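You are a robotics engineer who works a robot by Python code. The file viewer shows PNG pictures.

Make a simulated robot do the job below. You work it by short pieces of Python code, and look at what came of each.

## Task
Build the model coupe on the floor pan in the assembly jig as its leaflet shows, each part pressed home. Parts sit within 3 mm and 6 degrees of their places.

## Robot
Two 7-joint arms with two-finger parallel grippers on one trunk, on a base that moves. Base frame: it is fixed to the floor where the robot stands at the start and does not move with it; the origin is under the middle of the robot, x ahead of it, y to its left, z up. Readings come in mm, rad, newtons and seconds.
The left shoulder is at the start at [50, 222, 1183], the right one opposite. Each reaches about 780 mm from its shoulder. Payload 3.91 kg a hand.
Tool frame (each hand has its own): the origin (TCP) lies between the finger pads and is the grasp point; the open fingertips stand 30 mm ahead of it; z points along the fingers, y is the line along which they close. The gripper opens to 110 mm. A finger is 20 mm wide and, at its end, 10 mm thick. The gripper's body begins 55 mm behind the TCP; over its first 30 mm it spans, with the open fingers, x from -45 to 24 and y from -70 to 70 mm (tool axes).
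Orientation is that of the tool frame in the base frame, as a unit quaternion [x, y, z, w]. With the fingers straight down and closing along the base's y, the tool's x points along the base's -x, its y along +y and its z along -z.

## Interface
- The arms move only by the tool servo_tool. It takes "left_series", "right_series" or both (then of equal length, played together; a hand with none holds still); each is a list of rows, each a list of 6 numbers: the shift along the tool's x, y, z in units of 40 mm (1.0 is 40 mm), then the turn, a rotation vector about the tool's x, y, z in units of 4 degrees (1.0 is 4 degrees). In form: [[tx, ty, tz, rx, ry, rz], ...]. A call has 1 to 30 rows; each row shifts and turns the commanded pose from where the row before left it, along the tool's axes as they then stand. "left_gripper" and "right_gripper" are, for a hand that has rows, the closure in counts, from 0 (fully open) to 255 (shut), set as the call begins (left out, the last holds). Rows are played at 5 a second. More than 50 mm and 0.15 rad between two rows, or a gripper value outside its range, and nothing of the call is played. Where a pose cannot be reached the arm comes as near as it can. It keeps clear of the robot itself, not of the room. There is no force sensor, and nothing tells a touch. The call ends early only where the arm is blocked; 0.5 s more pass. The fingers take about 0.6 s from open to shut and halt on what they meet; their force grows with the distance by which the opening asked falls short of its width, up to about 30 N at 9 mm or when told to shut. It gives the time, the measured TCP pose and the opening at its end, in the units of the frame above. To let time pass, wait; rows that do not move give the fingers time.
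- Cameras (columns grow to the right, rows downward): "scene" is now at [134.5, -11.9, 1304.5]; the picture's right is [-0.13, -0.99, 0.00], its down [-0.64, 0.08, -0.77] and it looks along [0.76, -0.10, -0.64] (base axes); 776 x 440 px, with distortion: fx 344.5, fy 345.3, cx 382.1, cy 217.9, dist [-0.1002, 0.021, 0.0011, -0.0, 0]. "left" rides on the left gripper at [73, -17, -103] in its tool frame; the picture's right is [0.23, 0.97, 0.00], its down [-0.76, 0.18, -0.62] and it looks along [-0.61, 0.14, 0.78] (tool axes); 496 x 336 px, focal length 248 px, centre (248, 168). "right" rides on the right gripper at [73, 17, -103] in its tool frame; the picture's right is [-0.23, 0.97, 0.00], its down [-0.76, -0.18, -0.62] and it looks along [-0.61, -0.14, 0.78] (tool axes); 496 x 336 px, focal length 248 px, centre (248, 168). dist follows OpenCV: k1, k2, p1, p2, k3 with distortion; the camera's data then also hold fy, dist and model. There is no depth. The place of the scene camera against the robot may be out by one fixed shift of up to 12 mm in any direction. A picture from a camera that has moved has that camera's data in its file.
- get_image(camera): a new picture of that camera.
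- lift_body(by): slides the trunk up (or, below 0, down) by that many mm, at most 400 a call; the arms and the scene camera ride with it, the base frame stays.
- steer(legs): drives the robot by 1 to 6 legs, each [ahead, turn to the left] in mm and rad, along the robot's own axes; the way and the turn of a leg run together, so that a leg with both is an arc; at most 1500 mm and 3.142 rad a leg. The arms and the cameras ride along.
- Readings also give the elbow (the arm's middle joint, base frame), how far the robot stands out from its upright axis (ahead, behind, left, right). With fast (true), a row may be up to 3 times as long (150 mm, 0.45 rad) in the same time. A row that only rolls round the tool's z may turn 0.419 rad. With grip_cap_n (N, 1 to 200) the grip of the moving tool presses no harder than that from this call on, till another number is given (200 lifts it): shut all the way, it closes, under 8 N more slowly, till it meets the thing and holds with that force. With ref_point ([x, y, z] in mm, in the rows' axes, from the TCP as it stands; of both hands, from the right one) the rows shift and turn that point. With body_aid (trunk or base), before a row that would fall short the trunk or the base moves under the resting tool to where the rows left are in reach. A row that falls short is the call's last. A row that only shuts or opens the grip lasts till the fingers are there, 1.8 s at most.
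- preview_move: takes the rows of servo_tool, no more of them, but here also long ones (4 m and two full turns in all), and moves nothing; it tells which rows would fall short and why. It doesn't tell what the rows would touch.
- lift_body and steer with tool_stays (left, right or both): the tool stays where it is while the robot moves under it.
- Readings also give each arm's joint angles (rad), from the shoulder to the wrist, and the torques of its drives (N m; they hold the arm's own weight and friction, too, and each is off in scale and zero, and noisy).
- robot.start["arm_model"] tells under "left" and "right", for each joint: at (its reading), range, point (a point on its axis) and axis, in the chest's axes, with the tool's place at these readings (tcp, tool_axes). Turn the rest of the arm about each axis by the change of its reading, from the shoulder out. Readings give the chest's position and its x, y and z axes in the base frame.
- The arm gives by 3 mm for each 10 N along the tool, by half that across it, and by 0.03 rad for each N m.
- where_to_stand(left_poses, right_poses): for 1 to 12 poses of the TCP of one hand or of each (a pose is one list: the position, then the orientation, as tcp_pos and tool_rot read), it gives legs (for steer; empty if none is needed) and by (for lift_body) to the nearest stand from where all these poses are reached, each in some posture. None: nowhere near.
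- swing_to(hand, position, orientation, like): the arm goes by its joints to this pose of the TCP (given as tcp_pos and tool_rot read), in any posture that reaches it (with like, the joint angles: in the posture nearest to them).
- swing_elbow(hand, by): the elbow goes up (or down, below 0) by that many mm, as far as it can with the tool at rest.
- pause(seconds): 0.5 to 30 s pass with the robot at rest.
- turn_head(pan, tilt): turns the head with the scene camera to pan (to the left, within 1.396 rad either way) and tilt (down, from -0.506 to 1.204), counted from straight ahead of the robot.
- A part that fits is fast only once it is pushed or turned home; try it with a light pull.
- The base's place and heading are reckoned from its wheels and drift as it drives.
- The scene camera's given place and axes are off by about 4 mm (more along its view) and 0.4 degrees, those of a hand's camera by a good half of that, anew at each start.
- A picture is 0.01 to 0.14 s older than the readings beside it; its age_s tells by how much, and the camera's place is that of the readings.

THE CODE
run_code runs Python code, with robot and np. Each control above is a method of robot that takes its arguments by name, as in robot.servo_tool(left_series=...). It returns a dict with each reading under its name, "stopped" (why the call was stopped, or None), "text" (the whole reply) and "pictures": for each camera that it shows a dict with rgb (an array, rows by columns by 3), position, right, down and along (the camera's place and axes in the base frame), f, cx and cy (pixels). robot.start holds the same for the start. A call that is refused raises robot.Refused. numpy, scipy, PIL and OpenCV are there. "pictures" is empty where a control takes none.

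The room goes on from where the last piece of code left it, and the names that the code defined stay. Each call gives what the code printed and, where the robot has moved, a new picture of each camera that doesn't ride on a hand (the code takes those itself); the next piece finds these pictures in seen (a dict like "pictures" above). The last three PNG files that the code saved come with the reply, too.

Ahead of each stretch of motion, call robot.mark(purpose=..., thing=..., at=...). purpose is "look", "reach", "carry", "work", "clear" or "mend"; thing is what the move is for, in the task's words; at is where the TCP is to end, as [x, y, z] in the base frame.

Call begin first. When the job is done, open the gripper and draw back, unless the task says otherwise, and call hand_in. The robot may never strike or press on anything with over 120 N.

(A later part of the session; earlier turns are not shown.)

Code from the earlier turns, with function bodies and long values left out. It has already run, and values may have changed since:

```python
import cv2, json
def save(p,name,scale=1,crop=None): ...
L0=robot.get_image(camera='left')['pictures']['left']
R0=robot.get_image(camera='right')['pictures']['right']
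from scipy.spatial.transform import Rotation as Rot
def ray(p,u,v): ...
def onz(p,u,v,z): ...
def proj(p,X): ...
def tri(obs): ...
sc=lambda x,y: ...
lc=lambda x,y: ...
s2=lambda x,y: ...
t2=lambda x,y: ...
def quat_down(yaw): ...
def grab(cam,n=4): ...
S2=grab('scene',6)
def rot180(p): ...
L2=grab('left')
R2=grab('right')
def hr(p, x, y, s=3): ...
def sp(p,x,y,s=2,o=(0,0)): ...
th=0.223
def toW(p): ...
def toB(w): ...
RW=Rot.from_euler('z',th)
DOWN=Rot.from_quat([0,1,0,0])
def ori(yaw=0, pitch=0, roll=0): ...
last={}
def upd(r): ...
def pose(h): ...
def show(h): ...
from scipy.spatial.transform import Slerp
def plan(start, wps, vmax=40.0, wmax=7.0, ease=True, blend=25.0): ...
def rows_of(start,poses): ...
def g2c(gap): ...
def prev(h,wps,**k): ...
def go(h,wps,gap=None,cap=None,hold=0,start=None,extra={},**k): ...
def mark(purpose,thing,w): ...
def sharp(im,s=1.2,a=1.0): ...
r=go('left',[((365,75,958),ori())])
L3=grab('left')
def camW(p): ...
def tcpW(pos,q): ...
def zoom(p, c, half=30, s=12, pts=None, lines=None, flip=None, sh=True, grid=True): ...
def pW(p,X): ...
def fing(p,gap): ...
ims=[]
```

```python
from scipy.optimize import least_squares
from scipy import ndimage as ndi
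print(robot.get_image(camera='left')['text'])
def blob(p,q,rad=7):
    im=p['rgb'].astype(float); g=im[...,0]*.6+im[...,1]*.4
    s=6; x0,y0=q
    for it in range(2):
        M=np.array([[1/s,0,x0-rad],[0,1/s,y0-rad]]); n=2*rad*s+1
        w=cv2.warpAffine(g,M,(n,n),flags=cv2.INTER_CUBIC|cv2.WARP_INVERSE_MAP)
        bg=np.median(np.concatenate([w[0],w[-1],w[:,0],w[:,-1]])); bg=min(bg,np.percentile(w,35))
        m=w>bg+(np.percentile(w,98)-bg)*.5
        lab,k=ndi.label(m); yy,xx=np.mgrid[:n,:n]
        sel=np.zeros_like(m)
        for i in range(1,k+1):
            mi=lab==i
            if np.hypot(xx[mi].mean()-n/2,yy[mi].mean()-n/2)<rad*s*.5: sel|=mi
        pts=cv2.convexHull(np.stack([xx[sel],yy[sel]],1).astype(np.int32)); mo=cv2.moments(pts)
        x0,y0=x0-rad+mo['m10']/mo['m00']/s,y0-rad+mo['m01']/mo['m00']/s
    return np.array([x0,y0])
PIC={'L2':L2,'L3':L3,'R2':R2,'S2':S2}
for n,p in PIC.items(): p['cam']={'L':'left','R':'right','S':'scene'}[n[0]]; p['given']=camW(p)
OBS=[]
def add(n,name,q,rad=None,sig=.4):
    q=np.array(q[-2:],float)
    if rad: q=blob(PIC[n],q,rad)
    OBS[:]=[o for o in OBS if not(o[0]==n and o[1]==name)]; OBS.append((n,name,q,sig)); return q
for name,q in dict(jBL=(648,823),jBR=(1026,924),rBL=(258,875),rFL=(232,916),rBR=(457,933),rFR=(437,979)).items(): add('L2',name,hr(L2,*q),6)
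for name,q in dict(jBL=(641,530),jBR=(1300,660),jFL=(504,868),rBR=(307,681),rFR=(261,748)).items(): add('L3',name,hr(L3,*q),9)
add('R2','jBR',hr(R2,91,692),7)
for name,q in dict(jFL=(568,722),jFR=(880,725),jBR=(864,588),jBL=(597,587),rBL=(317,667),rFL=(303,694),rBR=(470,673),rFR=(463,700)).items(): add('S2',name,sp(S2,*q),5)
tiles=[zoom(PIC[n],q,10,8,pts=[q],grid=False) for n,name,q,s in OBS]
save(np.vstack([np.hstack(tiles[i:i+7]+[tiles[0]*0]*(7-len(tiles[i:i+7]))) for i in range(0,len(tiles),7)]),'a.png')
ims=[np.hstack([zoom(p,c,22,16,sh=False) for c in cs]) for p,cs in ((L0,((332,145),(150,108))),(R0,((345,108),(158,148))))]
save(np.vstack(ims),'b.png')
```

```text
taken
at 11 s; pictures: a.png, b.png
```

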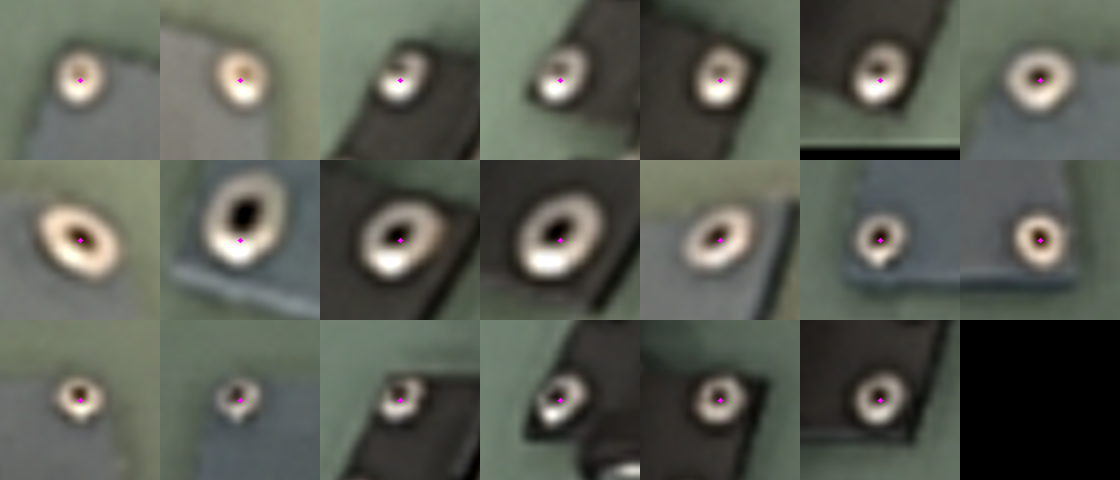

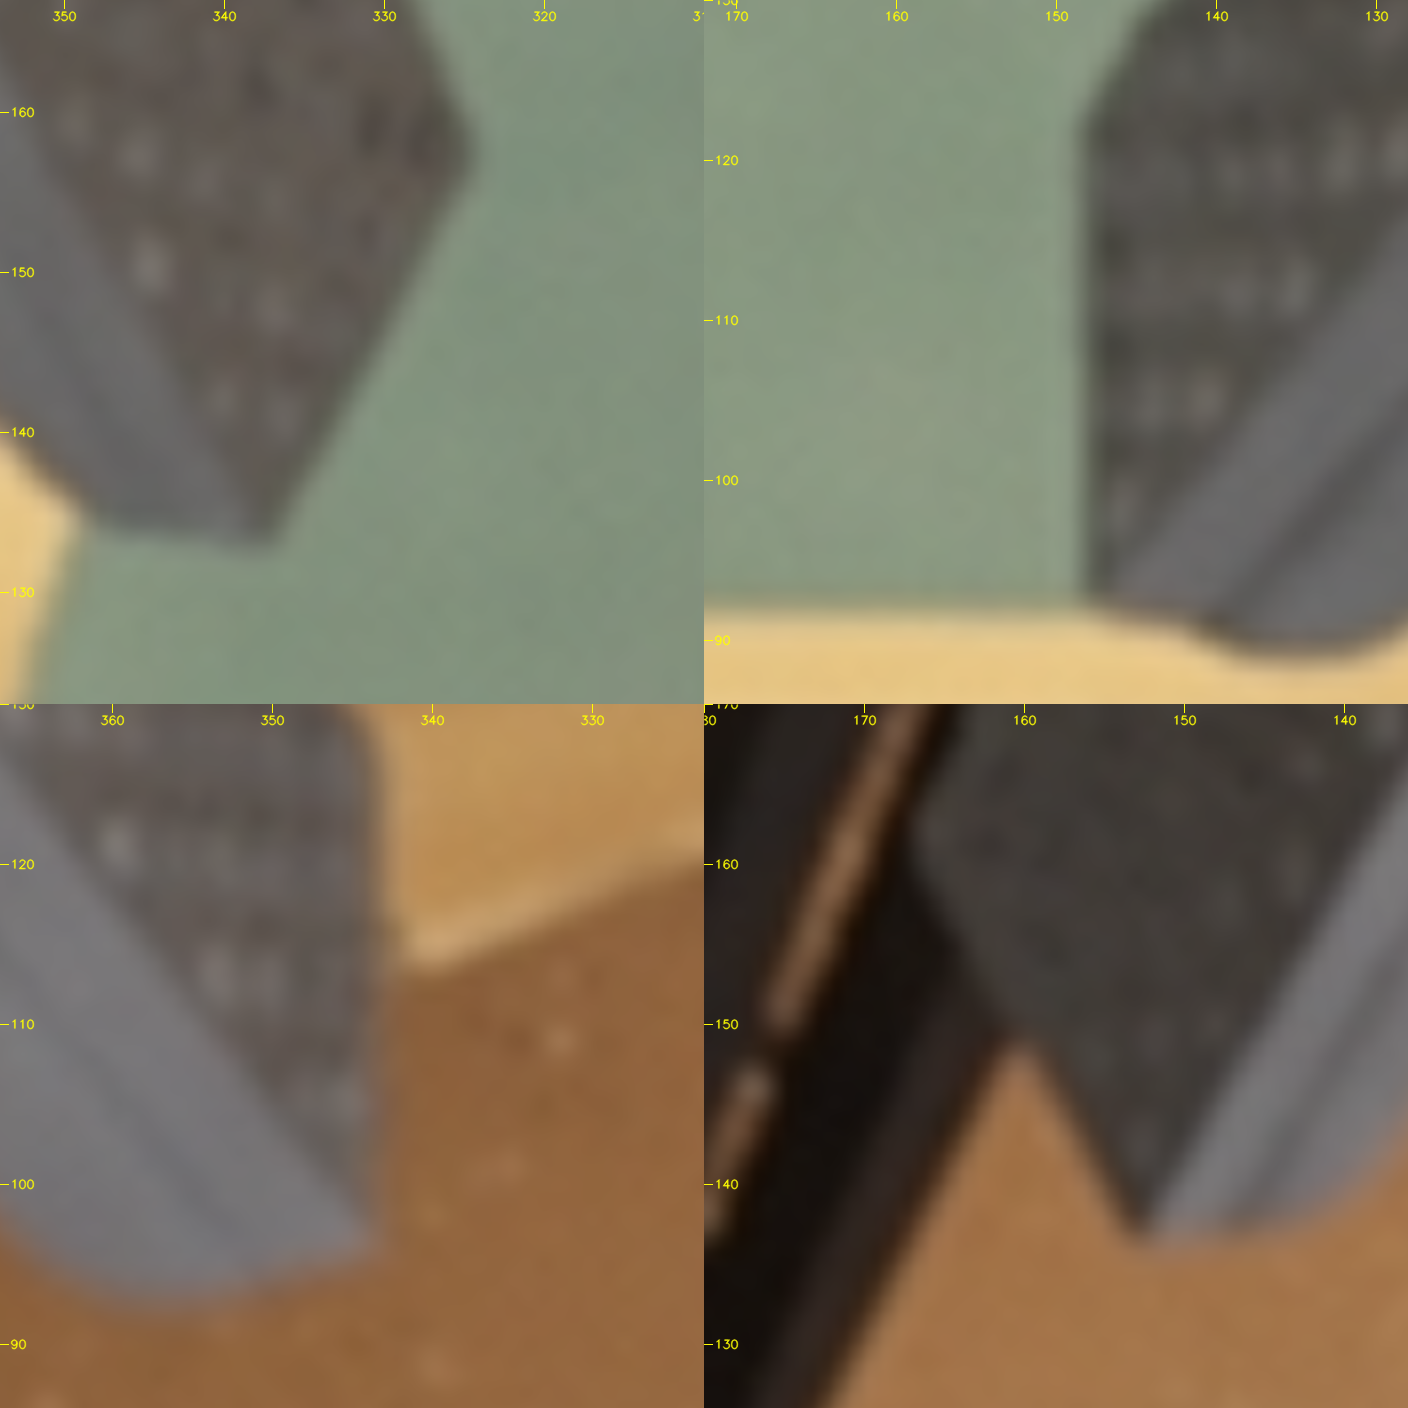

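```python
def hole(p,q,rad=3,sg=1.0):
    g=p['rgb'].astype(float).mean(2); g=np.log(g+30)
    lg=ndi.gaussian_laplace(g,sg); s=10; n=2*rad*s+1
    w=cv2.warpAffine(lg,np.array([[1/s,0,q[0]-rad],[0,1/s,q[1]-rad]]),(n,n),flags=cv2.INTER_CUBIC|cv2.WARP_INVERSE_MAP)
    yy,xx=np.mgrid[:n,:n]; w[np.hypot(xx-rad*s,yy-rad*s)>rad*s]=-9
    w=np.clip(w-w.max()*.6,0,None); lab,k=ndi.label(w>0); w=w*(lab==lab.flat[w.argmax()])
    return np.array([q[0]-rad+(w*xx).sum()/w.sum()/s,q[1]-rad+(w*yy).sum()/w.sum()/s])
OBS=[(n,name,hole(PIC[n],q+np.array([0,2.5 if (n,name)==('L3','jFL') else 0]),2,1.4 if n=='L3' else .9),.35) for n,name,q,s in OBS]
def showobs(ns=None):
    tiles=[zoom(PIC[n],q,10,8,pts=[q],grid=False) for n,name,q,s in OBS if ns is None or n in ns]
    return np.vstack([np.hstack(tiles[i:i+7]+[tiles[0]*0]*(7-len(tiles[i:i+7]))) for i in range(0,len(tiles),7)])
save(showobs(),'a.png')
FING={'left':[((10,1),(337.0,132.6)),((-10,1),(323.8,157.3)),((10,-1),(148.3,92.2)),((-10,-1),(148.5,122.7))],
      'right':[((10,1),(342.9,95.7)),((-10,1),(342.9,126.6)),((10,-1),(152.8,136.1)),((-10,-1),(166.7,161.3))]}
MN={'left':(np.array([73.,-17,-103]),Rot.from_rotvec([-32.56,-25.85,73.77],degrees=True)),'right':(np.array([73.,17,-103]),Rot.from_rotvec([-27.385,-34.467,98.82],degrees=True))}
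for h in MN: print(MN[h][1].as_matrix().T)
def pj(c,Rc,X,p):
    Y=Rc.inv().apply(np.atleast_2d(X)-c); x=Y[:,0]/Y[:,2]; y=Y[:,1]/Y[:,2]
    if 'dist' in p:
        k1,k2,p1,p2,k3=p['dist']; r2=x*x+y*y; k=1+k1*r2+k2*r2*r2
        x,y=x*k+2*p1*x*y+p2*(r2+2*x*x), y*k+p1*(r2+2*y*y)+2*p2*x*y
    return np.stack([p['f']*x+p['cx']+PP[0],p.get('fy',p['f'])*y+p['cy']+PP[1]],1)
PP=np.array([-.5,-.5])
MOUNT=dict(MN); PTS={}
RV=lambda v:Rot.from_rotvec(v,degrees=True)
def setcam(p,c,Rc):
    p['W']=(c,Rc); M=(RW*Rc).as_matrix(); p['position']=toB(c); p['right'],p['down'],p['along']=M.T
def pW(p,X): return pj(*p['W'],np.array(X,float),p)
def rayW(p,q):
    o,d=ray(p,q[0]-PP[0],q[1]-PP[1]); return toW(o),RW.inv().apply(d)
def onW(p,q,val,ax=2):
    o,d=rayW(p,q); return o+d*(val-o[ax])/d[ax]
def triW(obs):
    X,e=tri([(p,q[0]-PP[0],q[1]-PP[1]) for p,q in obs]); return toW(X),e
def BA(verbose=True,extra=None):
    names=sorted({o[1] for o in OBS if sum(1 for b in OBS if b[1]==o[1])>1}); pics=sorted({o[0] for o in OBS})
    for n in pics:
        if 'W' not in PIC[n]: PIC[n]['W']=PIC[n]['given']
    X0=np.array([PTS[k] if k in PTS else triW([(PIC[o[0]],o[2]) for o in OBS if o[1]==k])[0] for k in names])
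    def unpack(x):
        m={h:(MN[h][0]+x[6*i:6*i+3],MN[h][1]*RV(x[6*i+3:6*i+6])) for i,h in enumerate(('left','right'))}
        cams={};k=19
        for n in pics:
            p=PIC[n]; d=x[k:k+6]; k+=6
            if p['cam']=='scene': cams[n]=(p['given'][0]+x[13:16]+d[:3],p['given'][1]*RV(x[16:19])*RV(d[3:]))
            else:
                t,Rt=p['tcp']; t=t+d[:3]; Rt=Rt*RV(d[3:]); mt,mR=m[p['cam']]
                cams[n]=(t+Rt.apply(mt),Rt*mR)
        return m,cams,dict(zip(names,x[k:].reshape(-1,3)))
    def res(x,rep=False):
        m,cams,P=unpack(x); r=[x[0:3]/2,x[3:6]/.3,x[6:9]/2,x[9:12]/.3,[(x[12]-2)/1.],x[13:16]/8,x[16:19]/.4]; k=19
        for n in pics:
            sc=PIC[n]['cam']=='scene'
            r+=[x[k:k+3]/(2 if sc else .4),x[k+3:k+6]/(.15 if sc else .1)]
            if rep: print('  ',n,'dpose',x[k:k+6].round(2))
            k+=6
        for h in FING:
            e=pj(*m[h],[[a,s*(55+x[12]),30] for (a,s),q in FING[h]],L0)-np.array([q for _,q in FING[h]])
            r.append(e.ravel()/.4)
            if rep: print('  finger',h,e.ravel().round(2))
        for n in pics:
            ob=[o for o in OBS if o[0]==n and o[1] in P]
            if not ob: continue
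            e=pj(*cams[n],np.array([P[o[1]] for o in ob]),PIC[n])-np.array([o[2] for o in ob])
            r.append((e/np.array([[o[3]] for o in ob])).ravel())
            if rep: print('  ',n,{o[1]:tuple(v.round(1).tolist()) for o,v in zip(ob,e)})
        for grp in (('jBL','jBR','jFL','jFR'),('rBL','rBR','rFL','rFR')):
            z=np.array([P[g][2] for g in grp if g in P]); r.append((z-z.mean())/.1)
        if extra: r.append(extra(P))
        return np.concatenate(r)
    x0=np.concatenate([np.zeros(19+6*len(pics)),X0.ravel()])
    s=least_squares(res,x0,loss='soft_l1',f_scale=2.); m,cams,P=unpack(s.x)
    cov=np.linalg.inv(s.jac.T@s.jac); sd=np.sqrt(np.diag(cov))
    MOUNT.update(m); PTS.update(P)
    for n in pics: setcam(PIC[n],*cams[n])
    global SCN,PADOFF; SCN=(s.x[13:16].copy(),RV(s.x[16:19])); PADOFF=s.x[12]
    print('cost',s.cost,'mountL',s.x[:6].round(2),'mountR',s.x[6:12].round(2),'pad',s.x[12].round(2),'scene',s.x[13:19].round(2)); print('sd',sd[:19].round(2))
    if verbose: res(s.x,True)
    for i,k in enumerate(names): print(k,P[k].round(2),sd[19+6*len(pics)+3*i:][:3].round(2))
BA()
```

```text
[[ 0.227  0.974  0.   ]
 [-0.761  0.177 -0.624]
 [-0.608  0.142  0.781]]
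[[-0.228  0.974 -0.001]
 [-0.762 -0.179 -0.622]
 [-0.606 -0.141  0.783]]
cost 4.456562819269305 mountL [ 1.55  1.6  -1.94  0.11  0.07 -0.05] mountR [ 1.72  0.96  0.47  0.12  0.01 -0.04] pad 2.23 scene [-2.55 -1.19 -3.45 -0.15  0.12  0.22]
sd [0.62 0.58 0.95 0.17 0.18 0.11 0.74 0.71 0.96 0.25 0.22 0.11 0.38 3.31 3.05 2.87 0.34 0.29 0.21]
   L2 dpose [-0.1  -0.04  0.01  0.01  0.03  0.03]
   L3 dpose [ 0.13  0.05  0.02  0.01 -0.02 -0.05]
   R2 dpose [-0.02 -0.01 -0.02  0.01  0.01 -0.  ]
   S2 dpose [-0.16 -0.07 -0.21 -0.02  0.02  0.03]
  finger left [ 0.02 -0.15 -0.05  0.31 -0.09 -0.39  0.17  0.25]
  finger right [ 0.09 -0.13 -0.08  0.12  0.09  0.02 -0.09 -0.02]
   L2 {'jBL': (0.0, 0.0), 'jBR': (-0.1, -0.1), 'rBL': (-0.1, 0.1), 'rFL': (0.1, -0.0), 'rBR': (0.0, -0.0), 'rFR': (0.0, -0.0)}
   L3 {'jBL': (0.0, 0.0), 'jBR': (0.0, 0.1), 'jFL': (-0.0, -0.0), 'rBR': (0.0, -0.0), 'rFR': (-0.0, -0.0)}
   R2 {'jBR': (-0.0, -0.0)}
   S2 {'jFL': (-0.0, -0.0), 'jBR': (0.0, 0.1), 'jBL': (0.1, -0.0), 'rBL': (-0.1, 0.1), 'rFL': (0.1, -0.1), 'rBR': (-0.0, -0.1), 'rFR': (-0.0, -0.0)}
jBL [423.67 124.66 868.95] [0.94 0.76 1.36]
jBR [423.13 -73.61 868.95] [0.93 0.68 1.35]
jFL [319.44 124.8  868.95] [0.74 0.69 1.36]
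rBL [352.92 313.52 868.32] [1.08 1.58 1.7 ]
rBR [351.95 200.12 868.31] [0.89 1.09 1.69]
rFL [332.34 313.01 868.31] [1.05 1.56 1.7 ]
rFR [331.92 200.23 868.31] [0.85 1.07 1.69]
at 11 s; pictures: a.png
```

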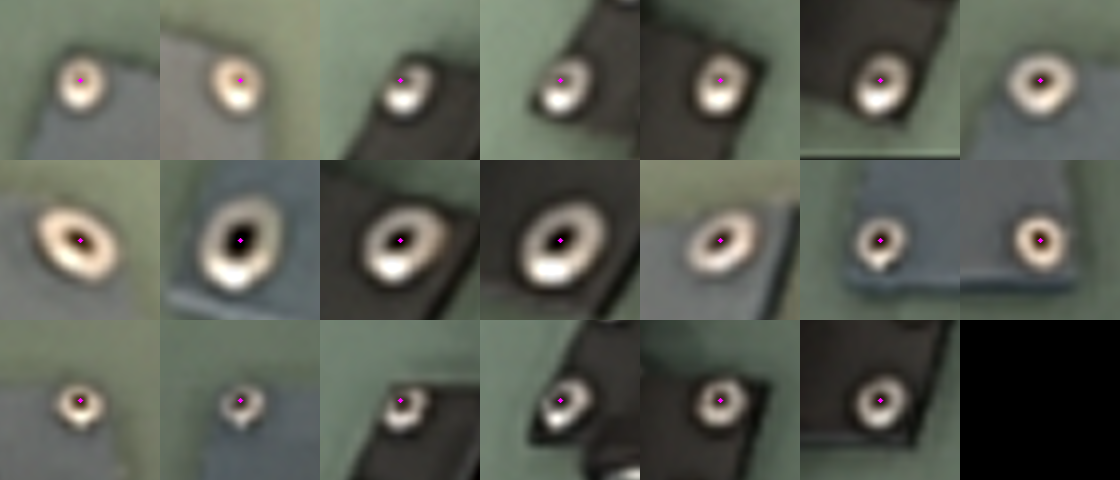

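```python
def ortho(p,c,half,z,s=8,sh=True,yaw=0,lines=None,step=10):
    hu,hv=half; H,W=int(2*hu*s),int(2*hv*s)
    yy,xx=np.mgrid[:H,:W]; a=hu-yy.ravel()/s; b=hv-xx.ravel()/s
    cs,sn=np.cos(np.radians(yaw)),np.sin(np.radians(yaw))
    X=np.stack([c[0]+a*cs-b*sn,c[1]+a*sn+b*cs,np.full(a.shape,z)],1)
    q=pW(p,X).astype(np.float32).reshape(H,W,2)
    out=cv2.remap(sharp(p['rgb']) if sh else p['rgb'],q[...,0],q[...,1],cv2.INTER_CUBIC)
    cc=c if yaw==0 else (0,0)
    for v in range(int((cc[1]-hv)//step*step),int(cc[1]+hv)+1,step):
        x=int(round((hv-(v-cc[1]))*s)); cv2.line(out,(x,0),(x,8),(255,255,0),1); cv2.putText(out,str(v),(x-12,20),0,.4,(255,255,0),1,cv2.LINE_AA)
    for u in range(int((cc[0]-hu)//step*step),int(cc[0]+hu)+1,step):
        y=int(round((hu-(u-cc[0]))*s)); cv2.line(out,(0,y),(8,y),(255,255,0),1); cv2.putText(out,str(u),(10,y+4),0,.4,(255,255,0),1,cv2.LINE_AA)
    for L in (lines or []):
        L=np.array(L,float); d=L[:,:2]-np.array(c[:2]); a=d[:,0]*cs+d[:,1]*sn; b=-d[:,0]*sn+d[:,1]*cs
        cv2.polylines(out,[np.stack([(hv-b)*s*16,(hu-a)*s*16],1).astype(np.int32)],False,(0,255,255),1,cv2.LINE_AA,4)
    return out
def zb(x,y,s=6,o=(190,160)): return np.array([495-(o[0]+(x+.5)/s-.5),335-(o[1]+(y+.5)/s-.5)])
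def sb(x,y): return np.array(sp(S2,x,y,5,(270,270))[1:])
def h3(x,y): return np.array(hr(L3,x,y)[1:])
for n,ob in dict(rearFar=[(L3,zb(210,250)),(S2,sb(190,184)),(L2,h3(665,893))],sillFarL=[(L3,zb(534,231)),(S2,sb(351,144)),(L2,h3(758,889))],bumpFarR=[(L3,zb(1381,427)),(S2,sb(742,160)),(L2,h3(985,961))],
  sillNearL=[(L3,zb(447,702)),(S2,sb(329,357))],sillNearR=[(L3,zb(1103,858)),(S2,sb(611,360))],
  wheel2far=[(L3,h3(224,590)),(L2,h3(406,879)),(S2,np.array(sp(S2,428,641)[1:]))],wheel1far=[(L3,h3(78,557)),(L2,h3(318,853)),(S2,np.array(sp(S2,359,639)[1:]))],
  wheel2near=[(L3,h3(88,762)),(L2,h3(351,996)),(S2,np.array(sp(S2,402,712)[1:]))]).items(): print(n,*triW(ob))
save(np.vstack([ortho(p,(371.4,25.6),(48,92),881,8) for p in (L3,S2)]),'a.png')
```

```text
rearFar [390.935 102.74  882.823] [0.37, 0.14, 0.24]
sillFarL [403.083  58.895 885.049] [0.1, 0.09, 0.1]
bumpFarR [398.926 -50.424 884.689] [0.47, 0.41, 0.15]
sillNearL [339.783  58.949 883.288] [0.13, 0.13]
sillNearR [340.649 -13.37  881.622] [0.36, 0.36]
wheel2far [366.705 230.002 881.246] [0.45, 0.51, 0.12]
wheel1far [367.011 280.527 880.311] [0.48, 0.41, 0.33]
wheel2near [316.208 230.175 880.611] [0.21, 0.14, 0.17]
at 11 s; pictures: a.png
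```

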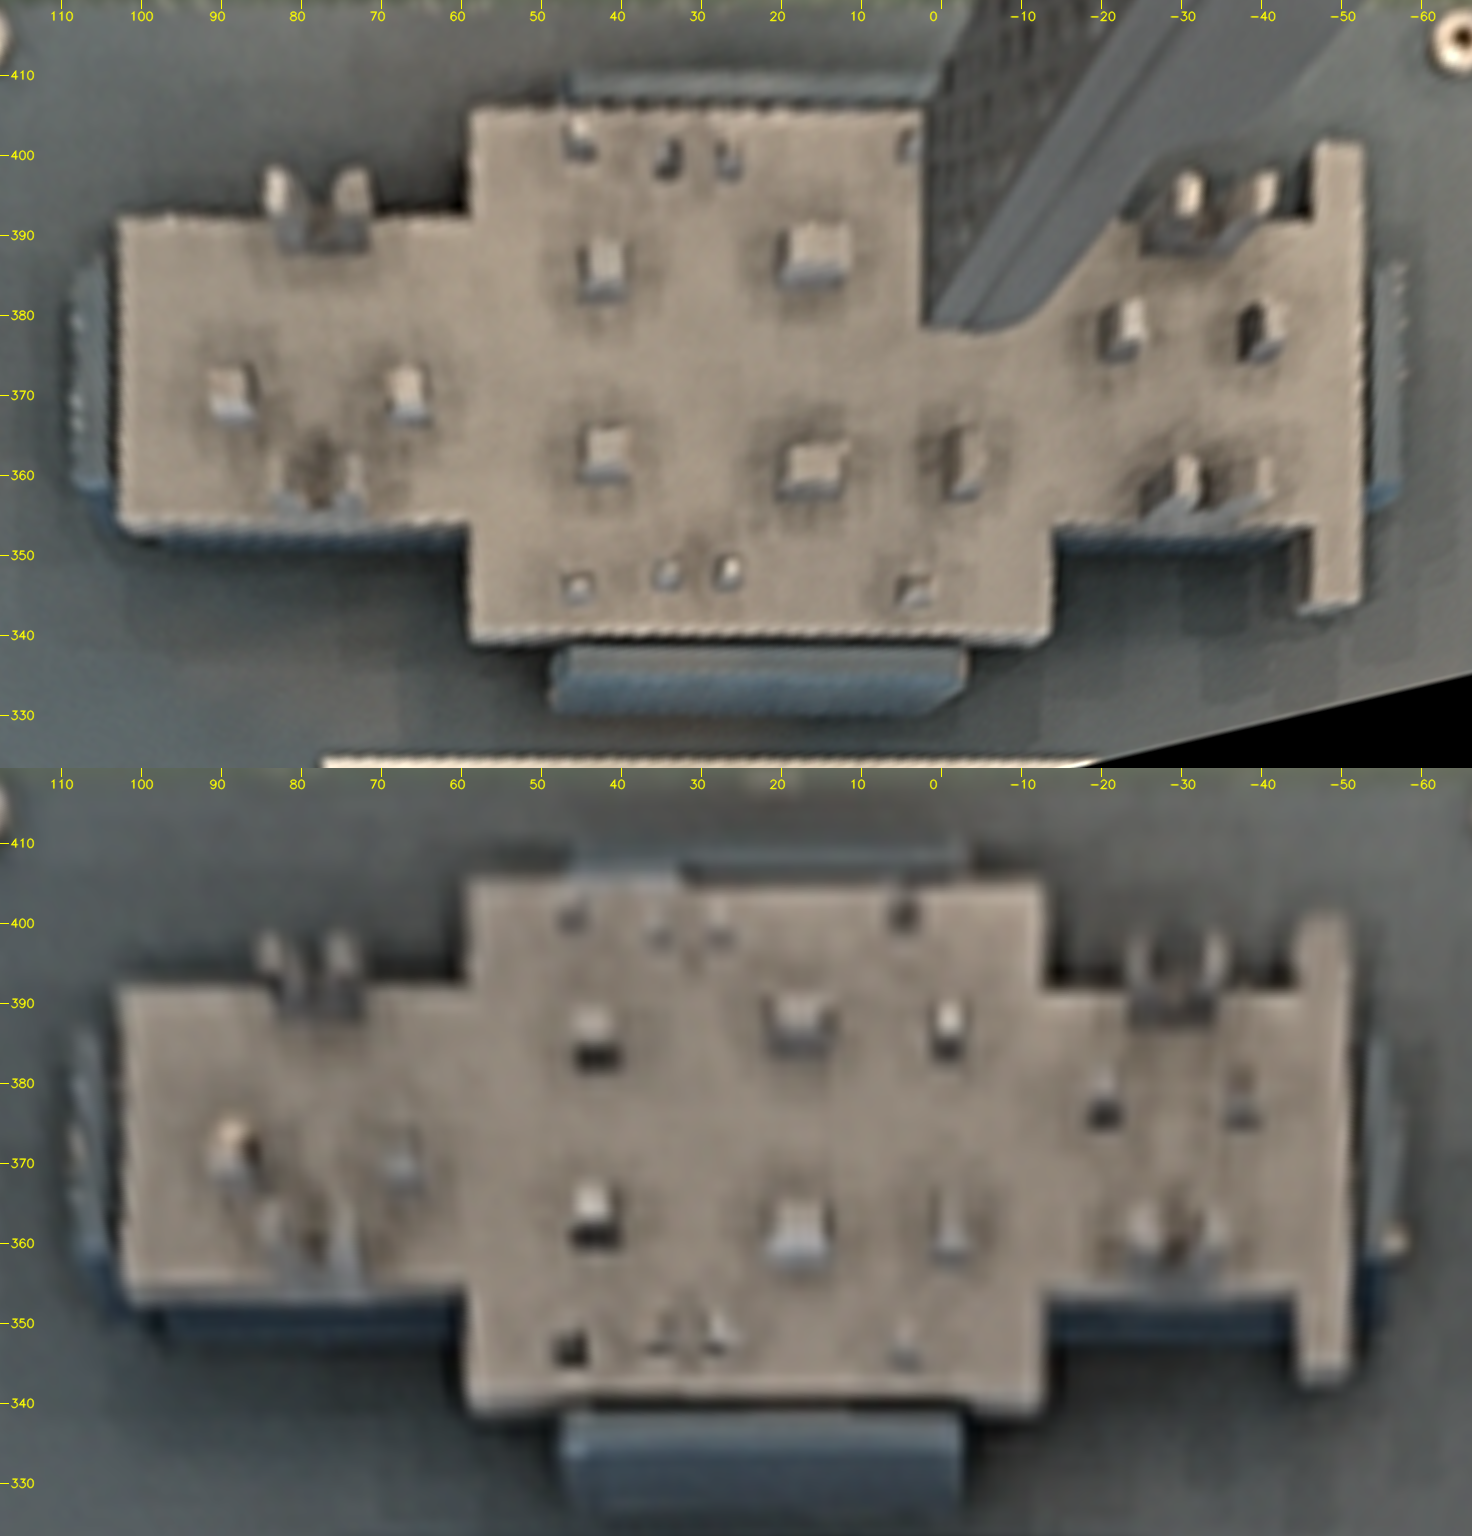

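```python
def snap(n,h,n_avg=3):
    p=grab(h,n_avg); p['cam']=h; p['given']=camW(p); del p['raw']
    if h=='scene': setcam(p,p['given'][0]+SCN[0],p['given'][1]*SCN[1])
    else:
        t,Rt=pose(h); Rg=p['given'][1]*MN[h][1].inv()
        Rt=Rt*Rot.from_rotvec((Rt.inv()*Rg).as_rotvec()*.5)
        p['tcp']=(t,Rt); p['gap']=last[h+'_finger_gap']; setcam(p,t+Rt.apply(MOUNT[h][0]),Rt*MOUNT[h][1])
    PIC[n]=p; return p
def autobolts(n,names=None):
    p=PIC[n]; H,W=p['rgb'].shape[:2]
    for k in (names or [k for k in PTS if k[0] in 'jr' and len(k)==3]):
        q=pW(p,PTS[k])[0]
        if 6<q[0]<W-6 and 6<q[1]<H-6:
            d=np.linalg.norm(PTS[k]-p['W'][0]); q2=hole(p,q,3,float(np.clip(p['f']/d*1.0,.8,2))); add(n,k,q2,sig=.35); print(k,(q2-q).round(2),end='; ')
    print()
def drop(n,*ks): OBS[:]=[o for o in OBS if not(o[0]==n and o[1] in ks)]
wp=[((341.5,230,938),ori(-90))]
print(prev('left',wp,wmax=8))
r=go('left',wp,gap=76,wmax=8)
L4=snap('L4','left')
save(rot180(L4),'a.png',3)
```

```text
every row is in reach
left W [340.022 228.356 937.9  ] yaw -90.19 pitch 0.16 roll -0.02 gap 75.7 stopped None t 14.1 q [1.606, 1.089, -1.812, 2.218, 1.457, -1.389, -0.449] elb [ 198.659  479.027 1181.2  ]
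   err [-1.478 -1.644 -0.1  ] [-0.161  0.018 -0.186] rows 13 tq [10.2, 1.03, 4.35, 0.94, -0.08, -0.08, 0.17]
at 14 s; pictures: scene, a.png
```

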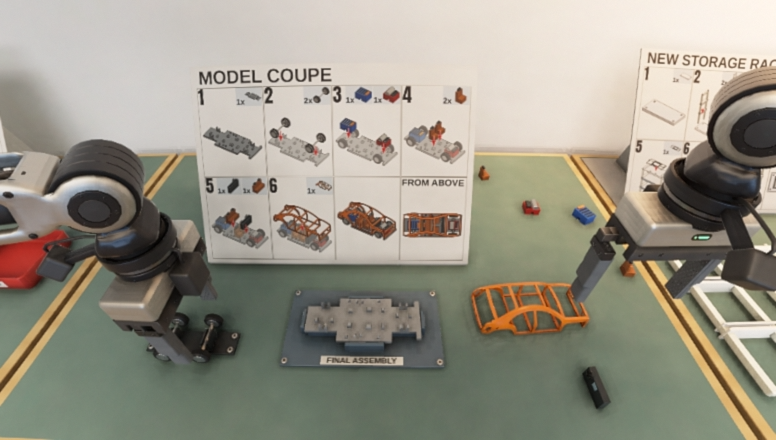

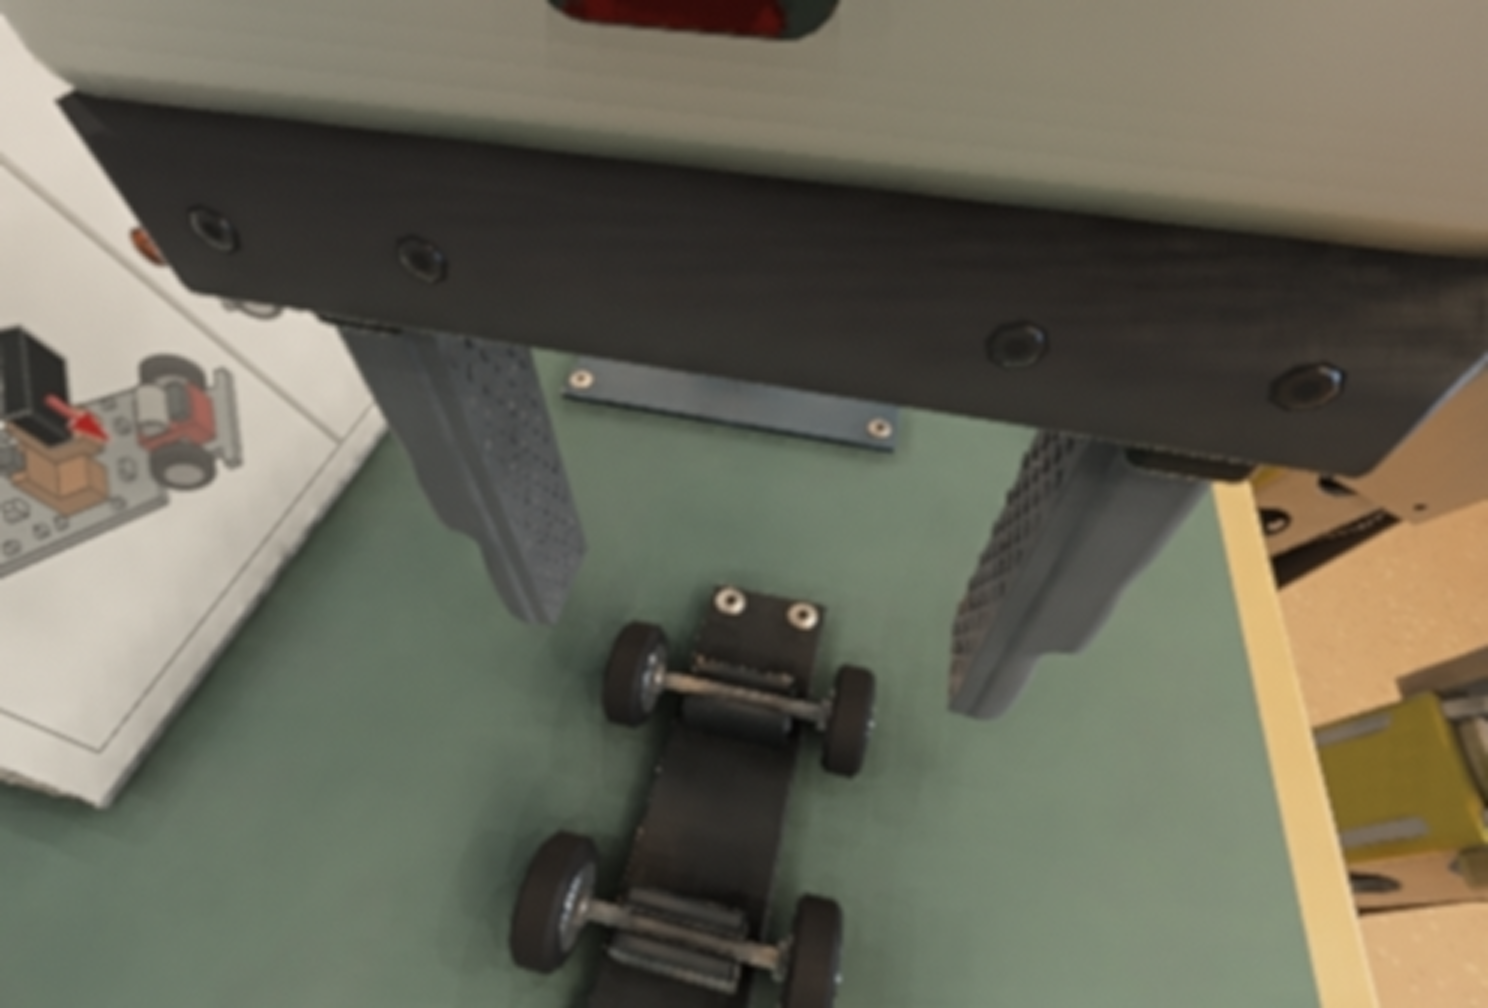

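```python
autobolts('L4',['jBL','jFL','rBR','rFR'])
BA()
print(L4['tcp'][1].inv().apply(L4['given'][0]-L4['tcp'][0]))
save(np.hstack([ortho(p,(341.5,255),(42,45),881,9) for p in (L4,L3)]),'a.png')
save(showobs(['L4']),'b.png')
```

```text
jBL [ 0.4  -1.08]; jFL [ 0.86 -1.22]; rBR [ 0.44 -0.65]; rFR [ 0.57 -0.57]; 
cost 5.375596045668841 mountL [ 1.48  1.53 -1.59  0.05  0.09 -0.04] mountR [ 1.52  1.18  0.8   0.11 -0.08 -0.06] pad 2.1 scene [-2.38 -0.91 -3.56 -0.17  0.15  0.24]
sd [0.6  0.49 0.76 0.15 0.15 0.1  0.69 0.68 0.81 0.24 0.21 0.11 0.32 3.27 3.01 2.83 0.34 0.28 0.2 ]
   L2 dpose [-0.11 -0.05  0.02  0.02  0.04  0.02]
   L3 dpose [ 0.2   0.15 -0.12 -0.01 -0.01 -0.04]
   L4 dpose [-0.06 -0.04  0.16  0.   -0.02  0.  ]
   R2 dpose [-0.02 -0.05 -0.05  0.02  0.01  0.  ]
   S2 dpose [-0.15 -0.06 -0.22 -0.02  0.02  0.03]
  finger left [ 0.04 -0.21 -0.07  0.29 -0.1  -0.42  0.17  0.29]
  finger right [ 0.09 -0.17 -0.06  0.16  0.08 -0.   -0.07  0.  ]
   L2 {'jBL': (0.0, 0.0), 'jBR': (-0.1, -0.1), 'rBL': (-0.1, 0.1), 'rFL': (0.1, -0.0), 'rBR': (0.0, -0.1), 'rFR': (0.0, -0.0)}
   L3 {'jBL': (0.0, -0.1), 'jBR': (0.1, 0.1), 'jFL': (-0.0, 0.1), 'rBR': (0.0, -0.1), 'rFR': (-0.0, 0.0)}
   L4 {'jBL': (0.1, 0.0), 'jFL': (-0.2, 0.1), 'rBR': (0.0, 0.0), 'rFR': (-0.0, -0.0)}
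   R2 {'jBR': (-0.0, -0.0)}
   S2 {'jFL': (-0.1, 0.0), 'jBR': (0.0, 0.1), 'jBL': (0.1, 0.0), 'rBL': (-0.1, 0.1), 'rFL': (0.1, -0.1), 'rBR': (-0.0, -0.1), 'rFR': (0.0, -0.1)}
jBL [424.22 124.99 867.96] [0.48 0.47 0.82]
jBR [423.65 -73.68 867.96] [0.69 0.66 0.82]
jFL [319.88 125.24 867.94] [0.44 0.47 0.81]
rBL [353.25 313.8  867.94] [0.67 0.83 0.79]
rBR [352.23 200.34 867.94] [0.42 0.48 0.78]
rFL [332.66 313.29 867.94] [0.66 0.82 0.79]
rFR [332.23 200.45 867.94] [0.43 0.49 0.78]
[  74.701  -17.458 -104.724]
at 14 s; pictures: a.png, b.png
```

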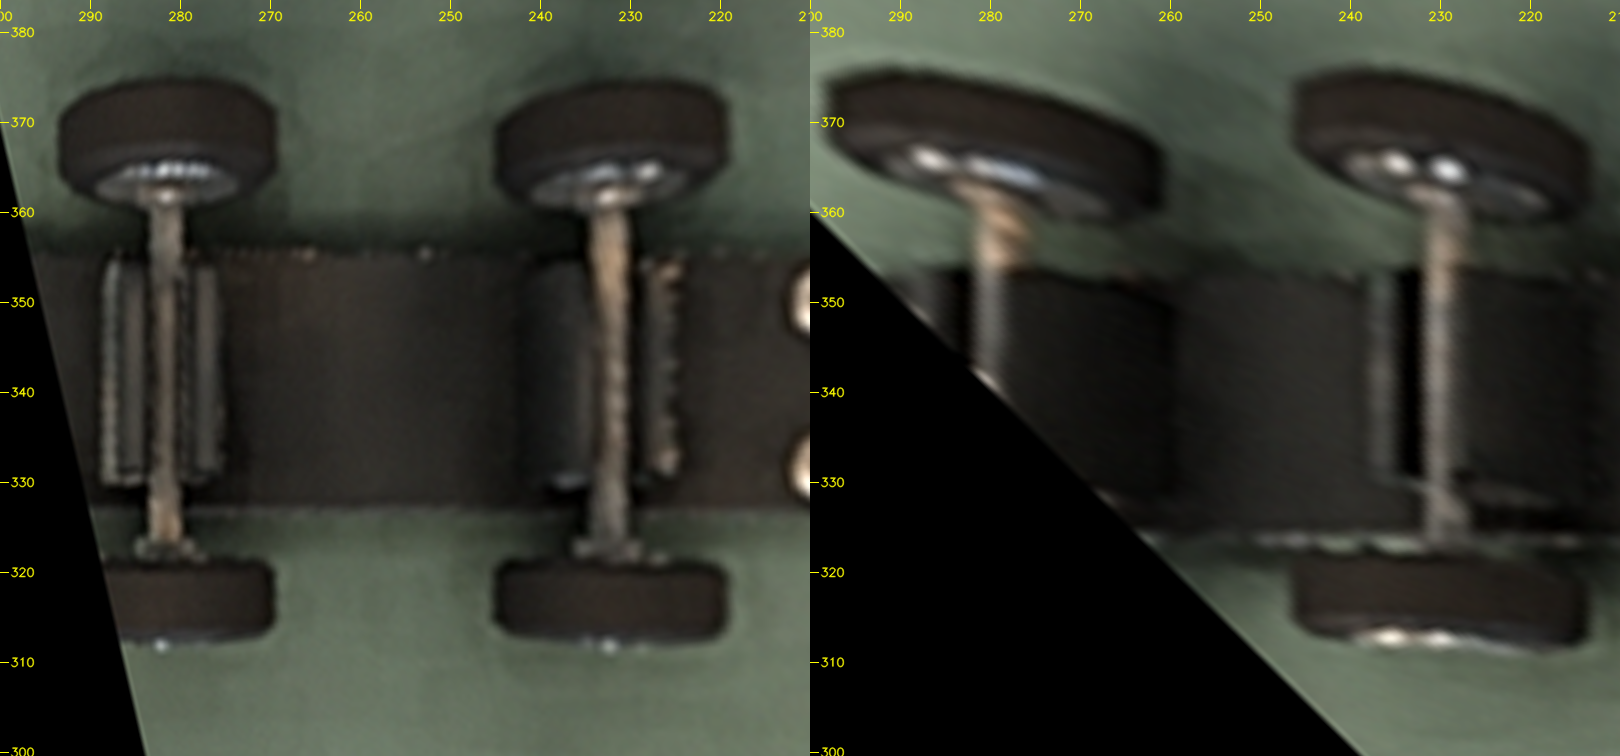

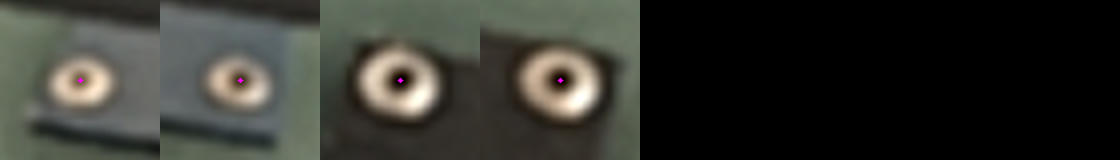

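```python
mark("reach","axle",(342.4,231.4,903))
r=go('left',[((342.4,231.4,920),ori(-90)),((342.4,231.4,903),ori(-90))],vmax=15)
L5=snap('L5','left')
save(rot180(L5),'a.png',3)
```

```text
left W [342.64  231.762 902.5  ] yaw -90.03 pitch -0.25 roll -0.05 gap 75.7 stopped None t 15.3 q [1.539, 1.065, -1.878, 2.171, 1.363, -1.309, -0.443] elb [ 206.821  475.228 1170.4  ]
   err [ 0.24   0.362 -0.5  ] [ 0.251  0.053 -0.025] rows 4 tq [10.3, 0.74, 3.94, 0.78, -0.14, 0.11, 0.13]
at 15 s; pictures: scene, a.png
```

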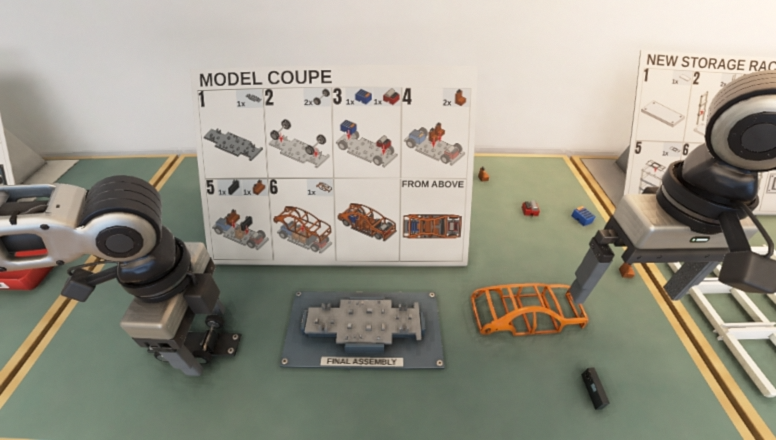

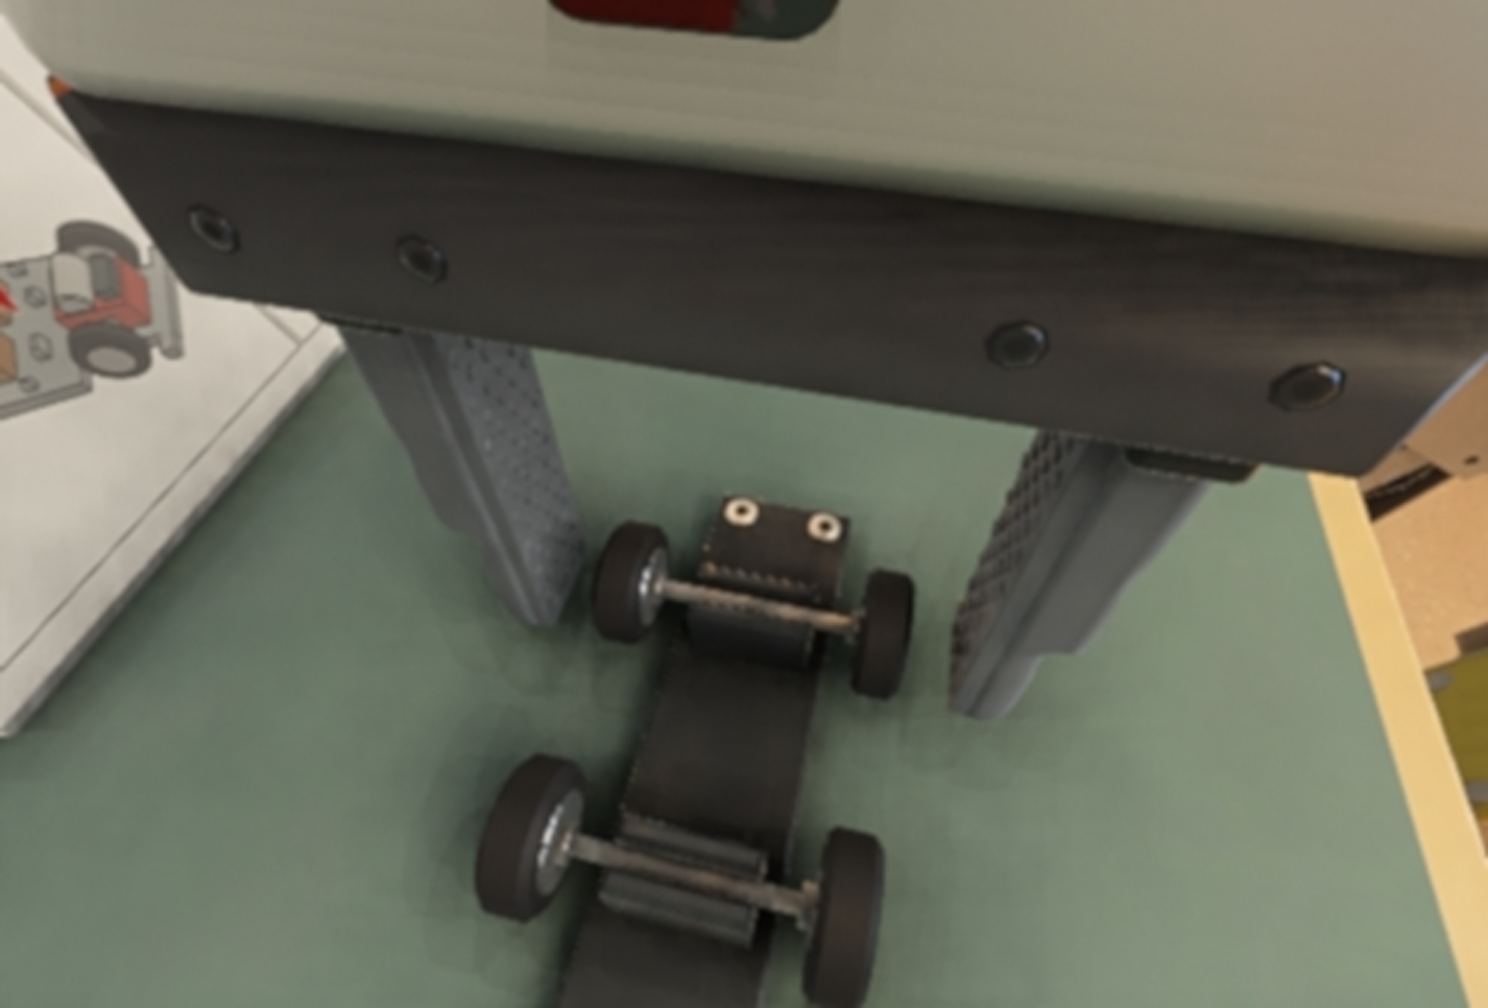

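```python
def grip(h,gap,cap=None):
    a={h+'_series':[[0]*6],h+'_gripper':g2c(gap)}
    if cap: a['grip_cap_n']=cap
    r=upd(robot.servo_tool(**a)); show(h); return r
r=grip('left',0,28)
L6=snap('L6','left')
save(np.hstack([zoom(p,(245,130),(70,45),6) for p in (L5,L6)]),'a.png')
ZP=882.5
save(np.vstack([ortho(p,(372,25.8),(40,85),ZP,9) for p in (L3,S2)]),'b.png')
```

```text
left W [342.52  231.686 902.4  ] yaw -90.03 pitch -0.25 roll -0.05 gap 59.0 stopped None t 16.2 q [1.539, 1.065, -1.878, 2.171, 1.361, -1.309, -0.443] elb [ 206.821  475.228 1170.4  ]
at 16 s; pictures: scene, a.png, b.png
```

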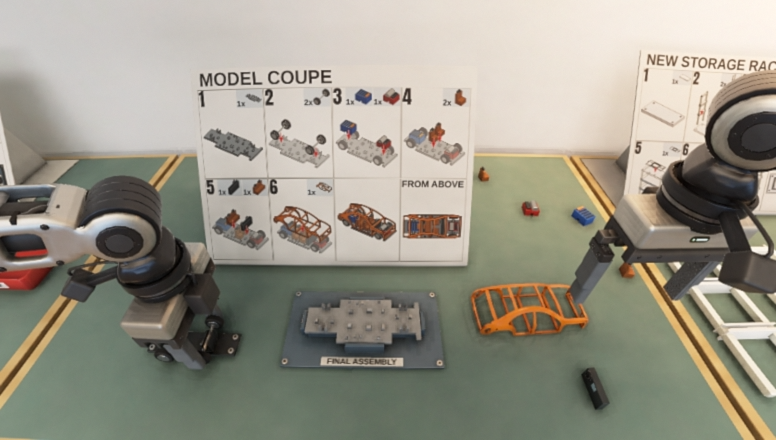

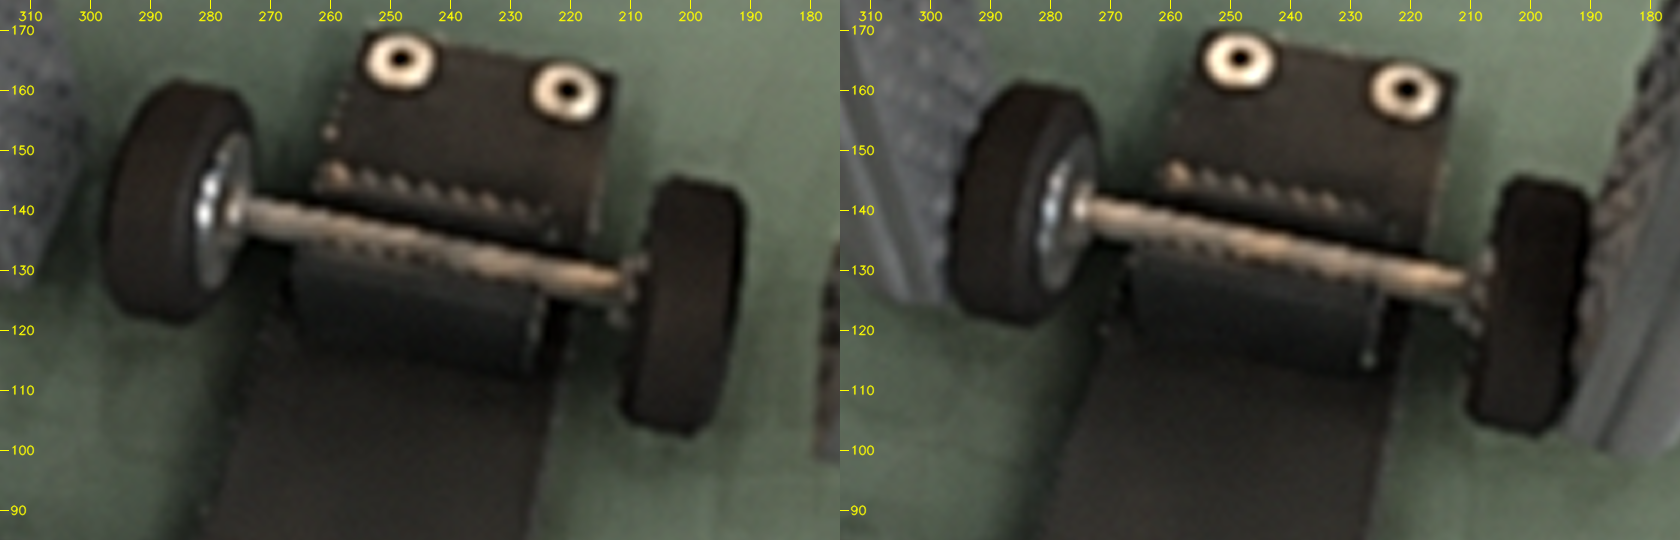

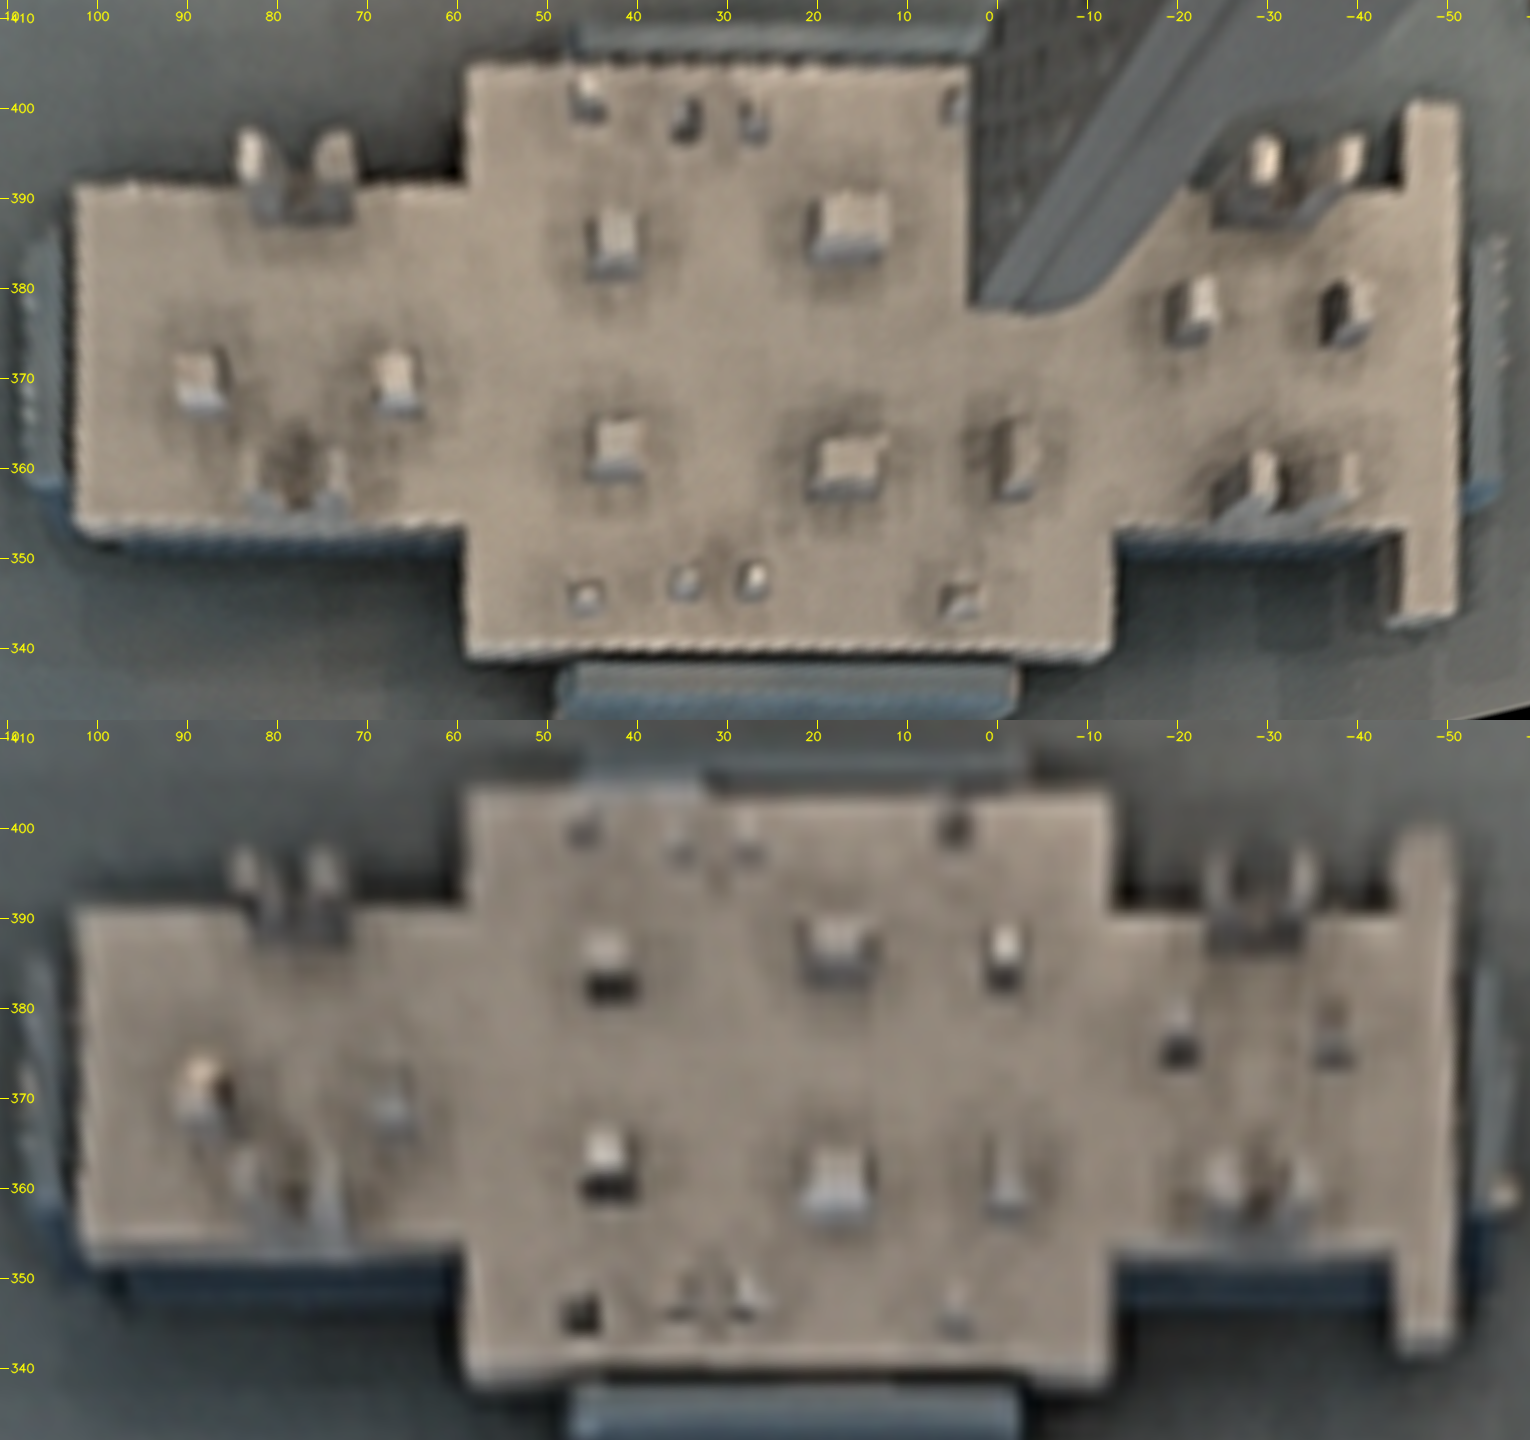

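```python
mark("carry","rear axle",(372.2,77.7,910))
Y=ori(-90)
r=go('left',[((342.5,231.5,920),Y),((347,212,938),Y),((370,95,938),Y),((372.2,77.7,922),Y)],vmax=30)
L7=snap('L7','left'); S3=snap('S3','scene')
save(rot180(L7),'a.png',3)
save(zoom(S3,(330,320),(70,45),10),'b.png')
```

```text
left W [373.367  78.778 922.8  ] yaw -90.02 pitch 0.16 roll -0.02 gap 59.0 stopped None t 18.3 q [1.527, 0.527, -1.77, 1.95, 1.452, -1.375, -0.143] elb [ 313.239  353.068 1169.5  ]
   err [1.167 1.078 0.8  ] [-0.161  0.018 -0.025] rows 8 tq [13.52, 0.82, 5.12, 0.96, -0.01, 0.1, 0.11]
at 18 s; pictures: scene, a.png, b.png
```

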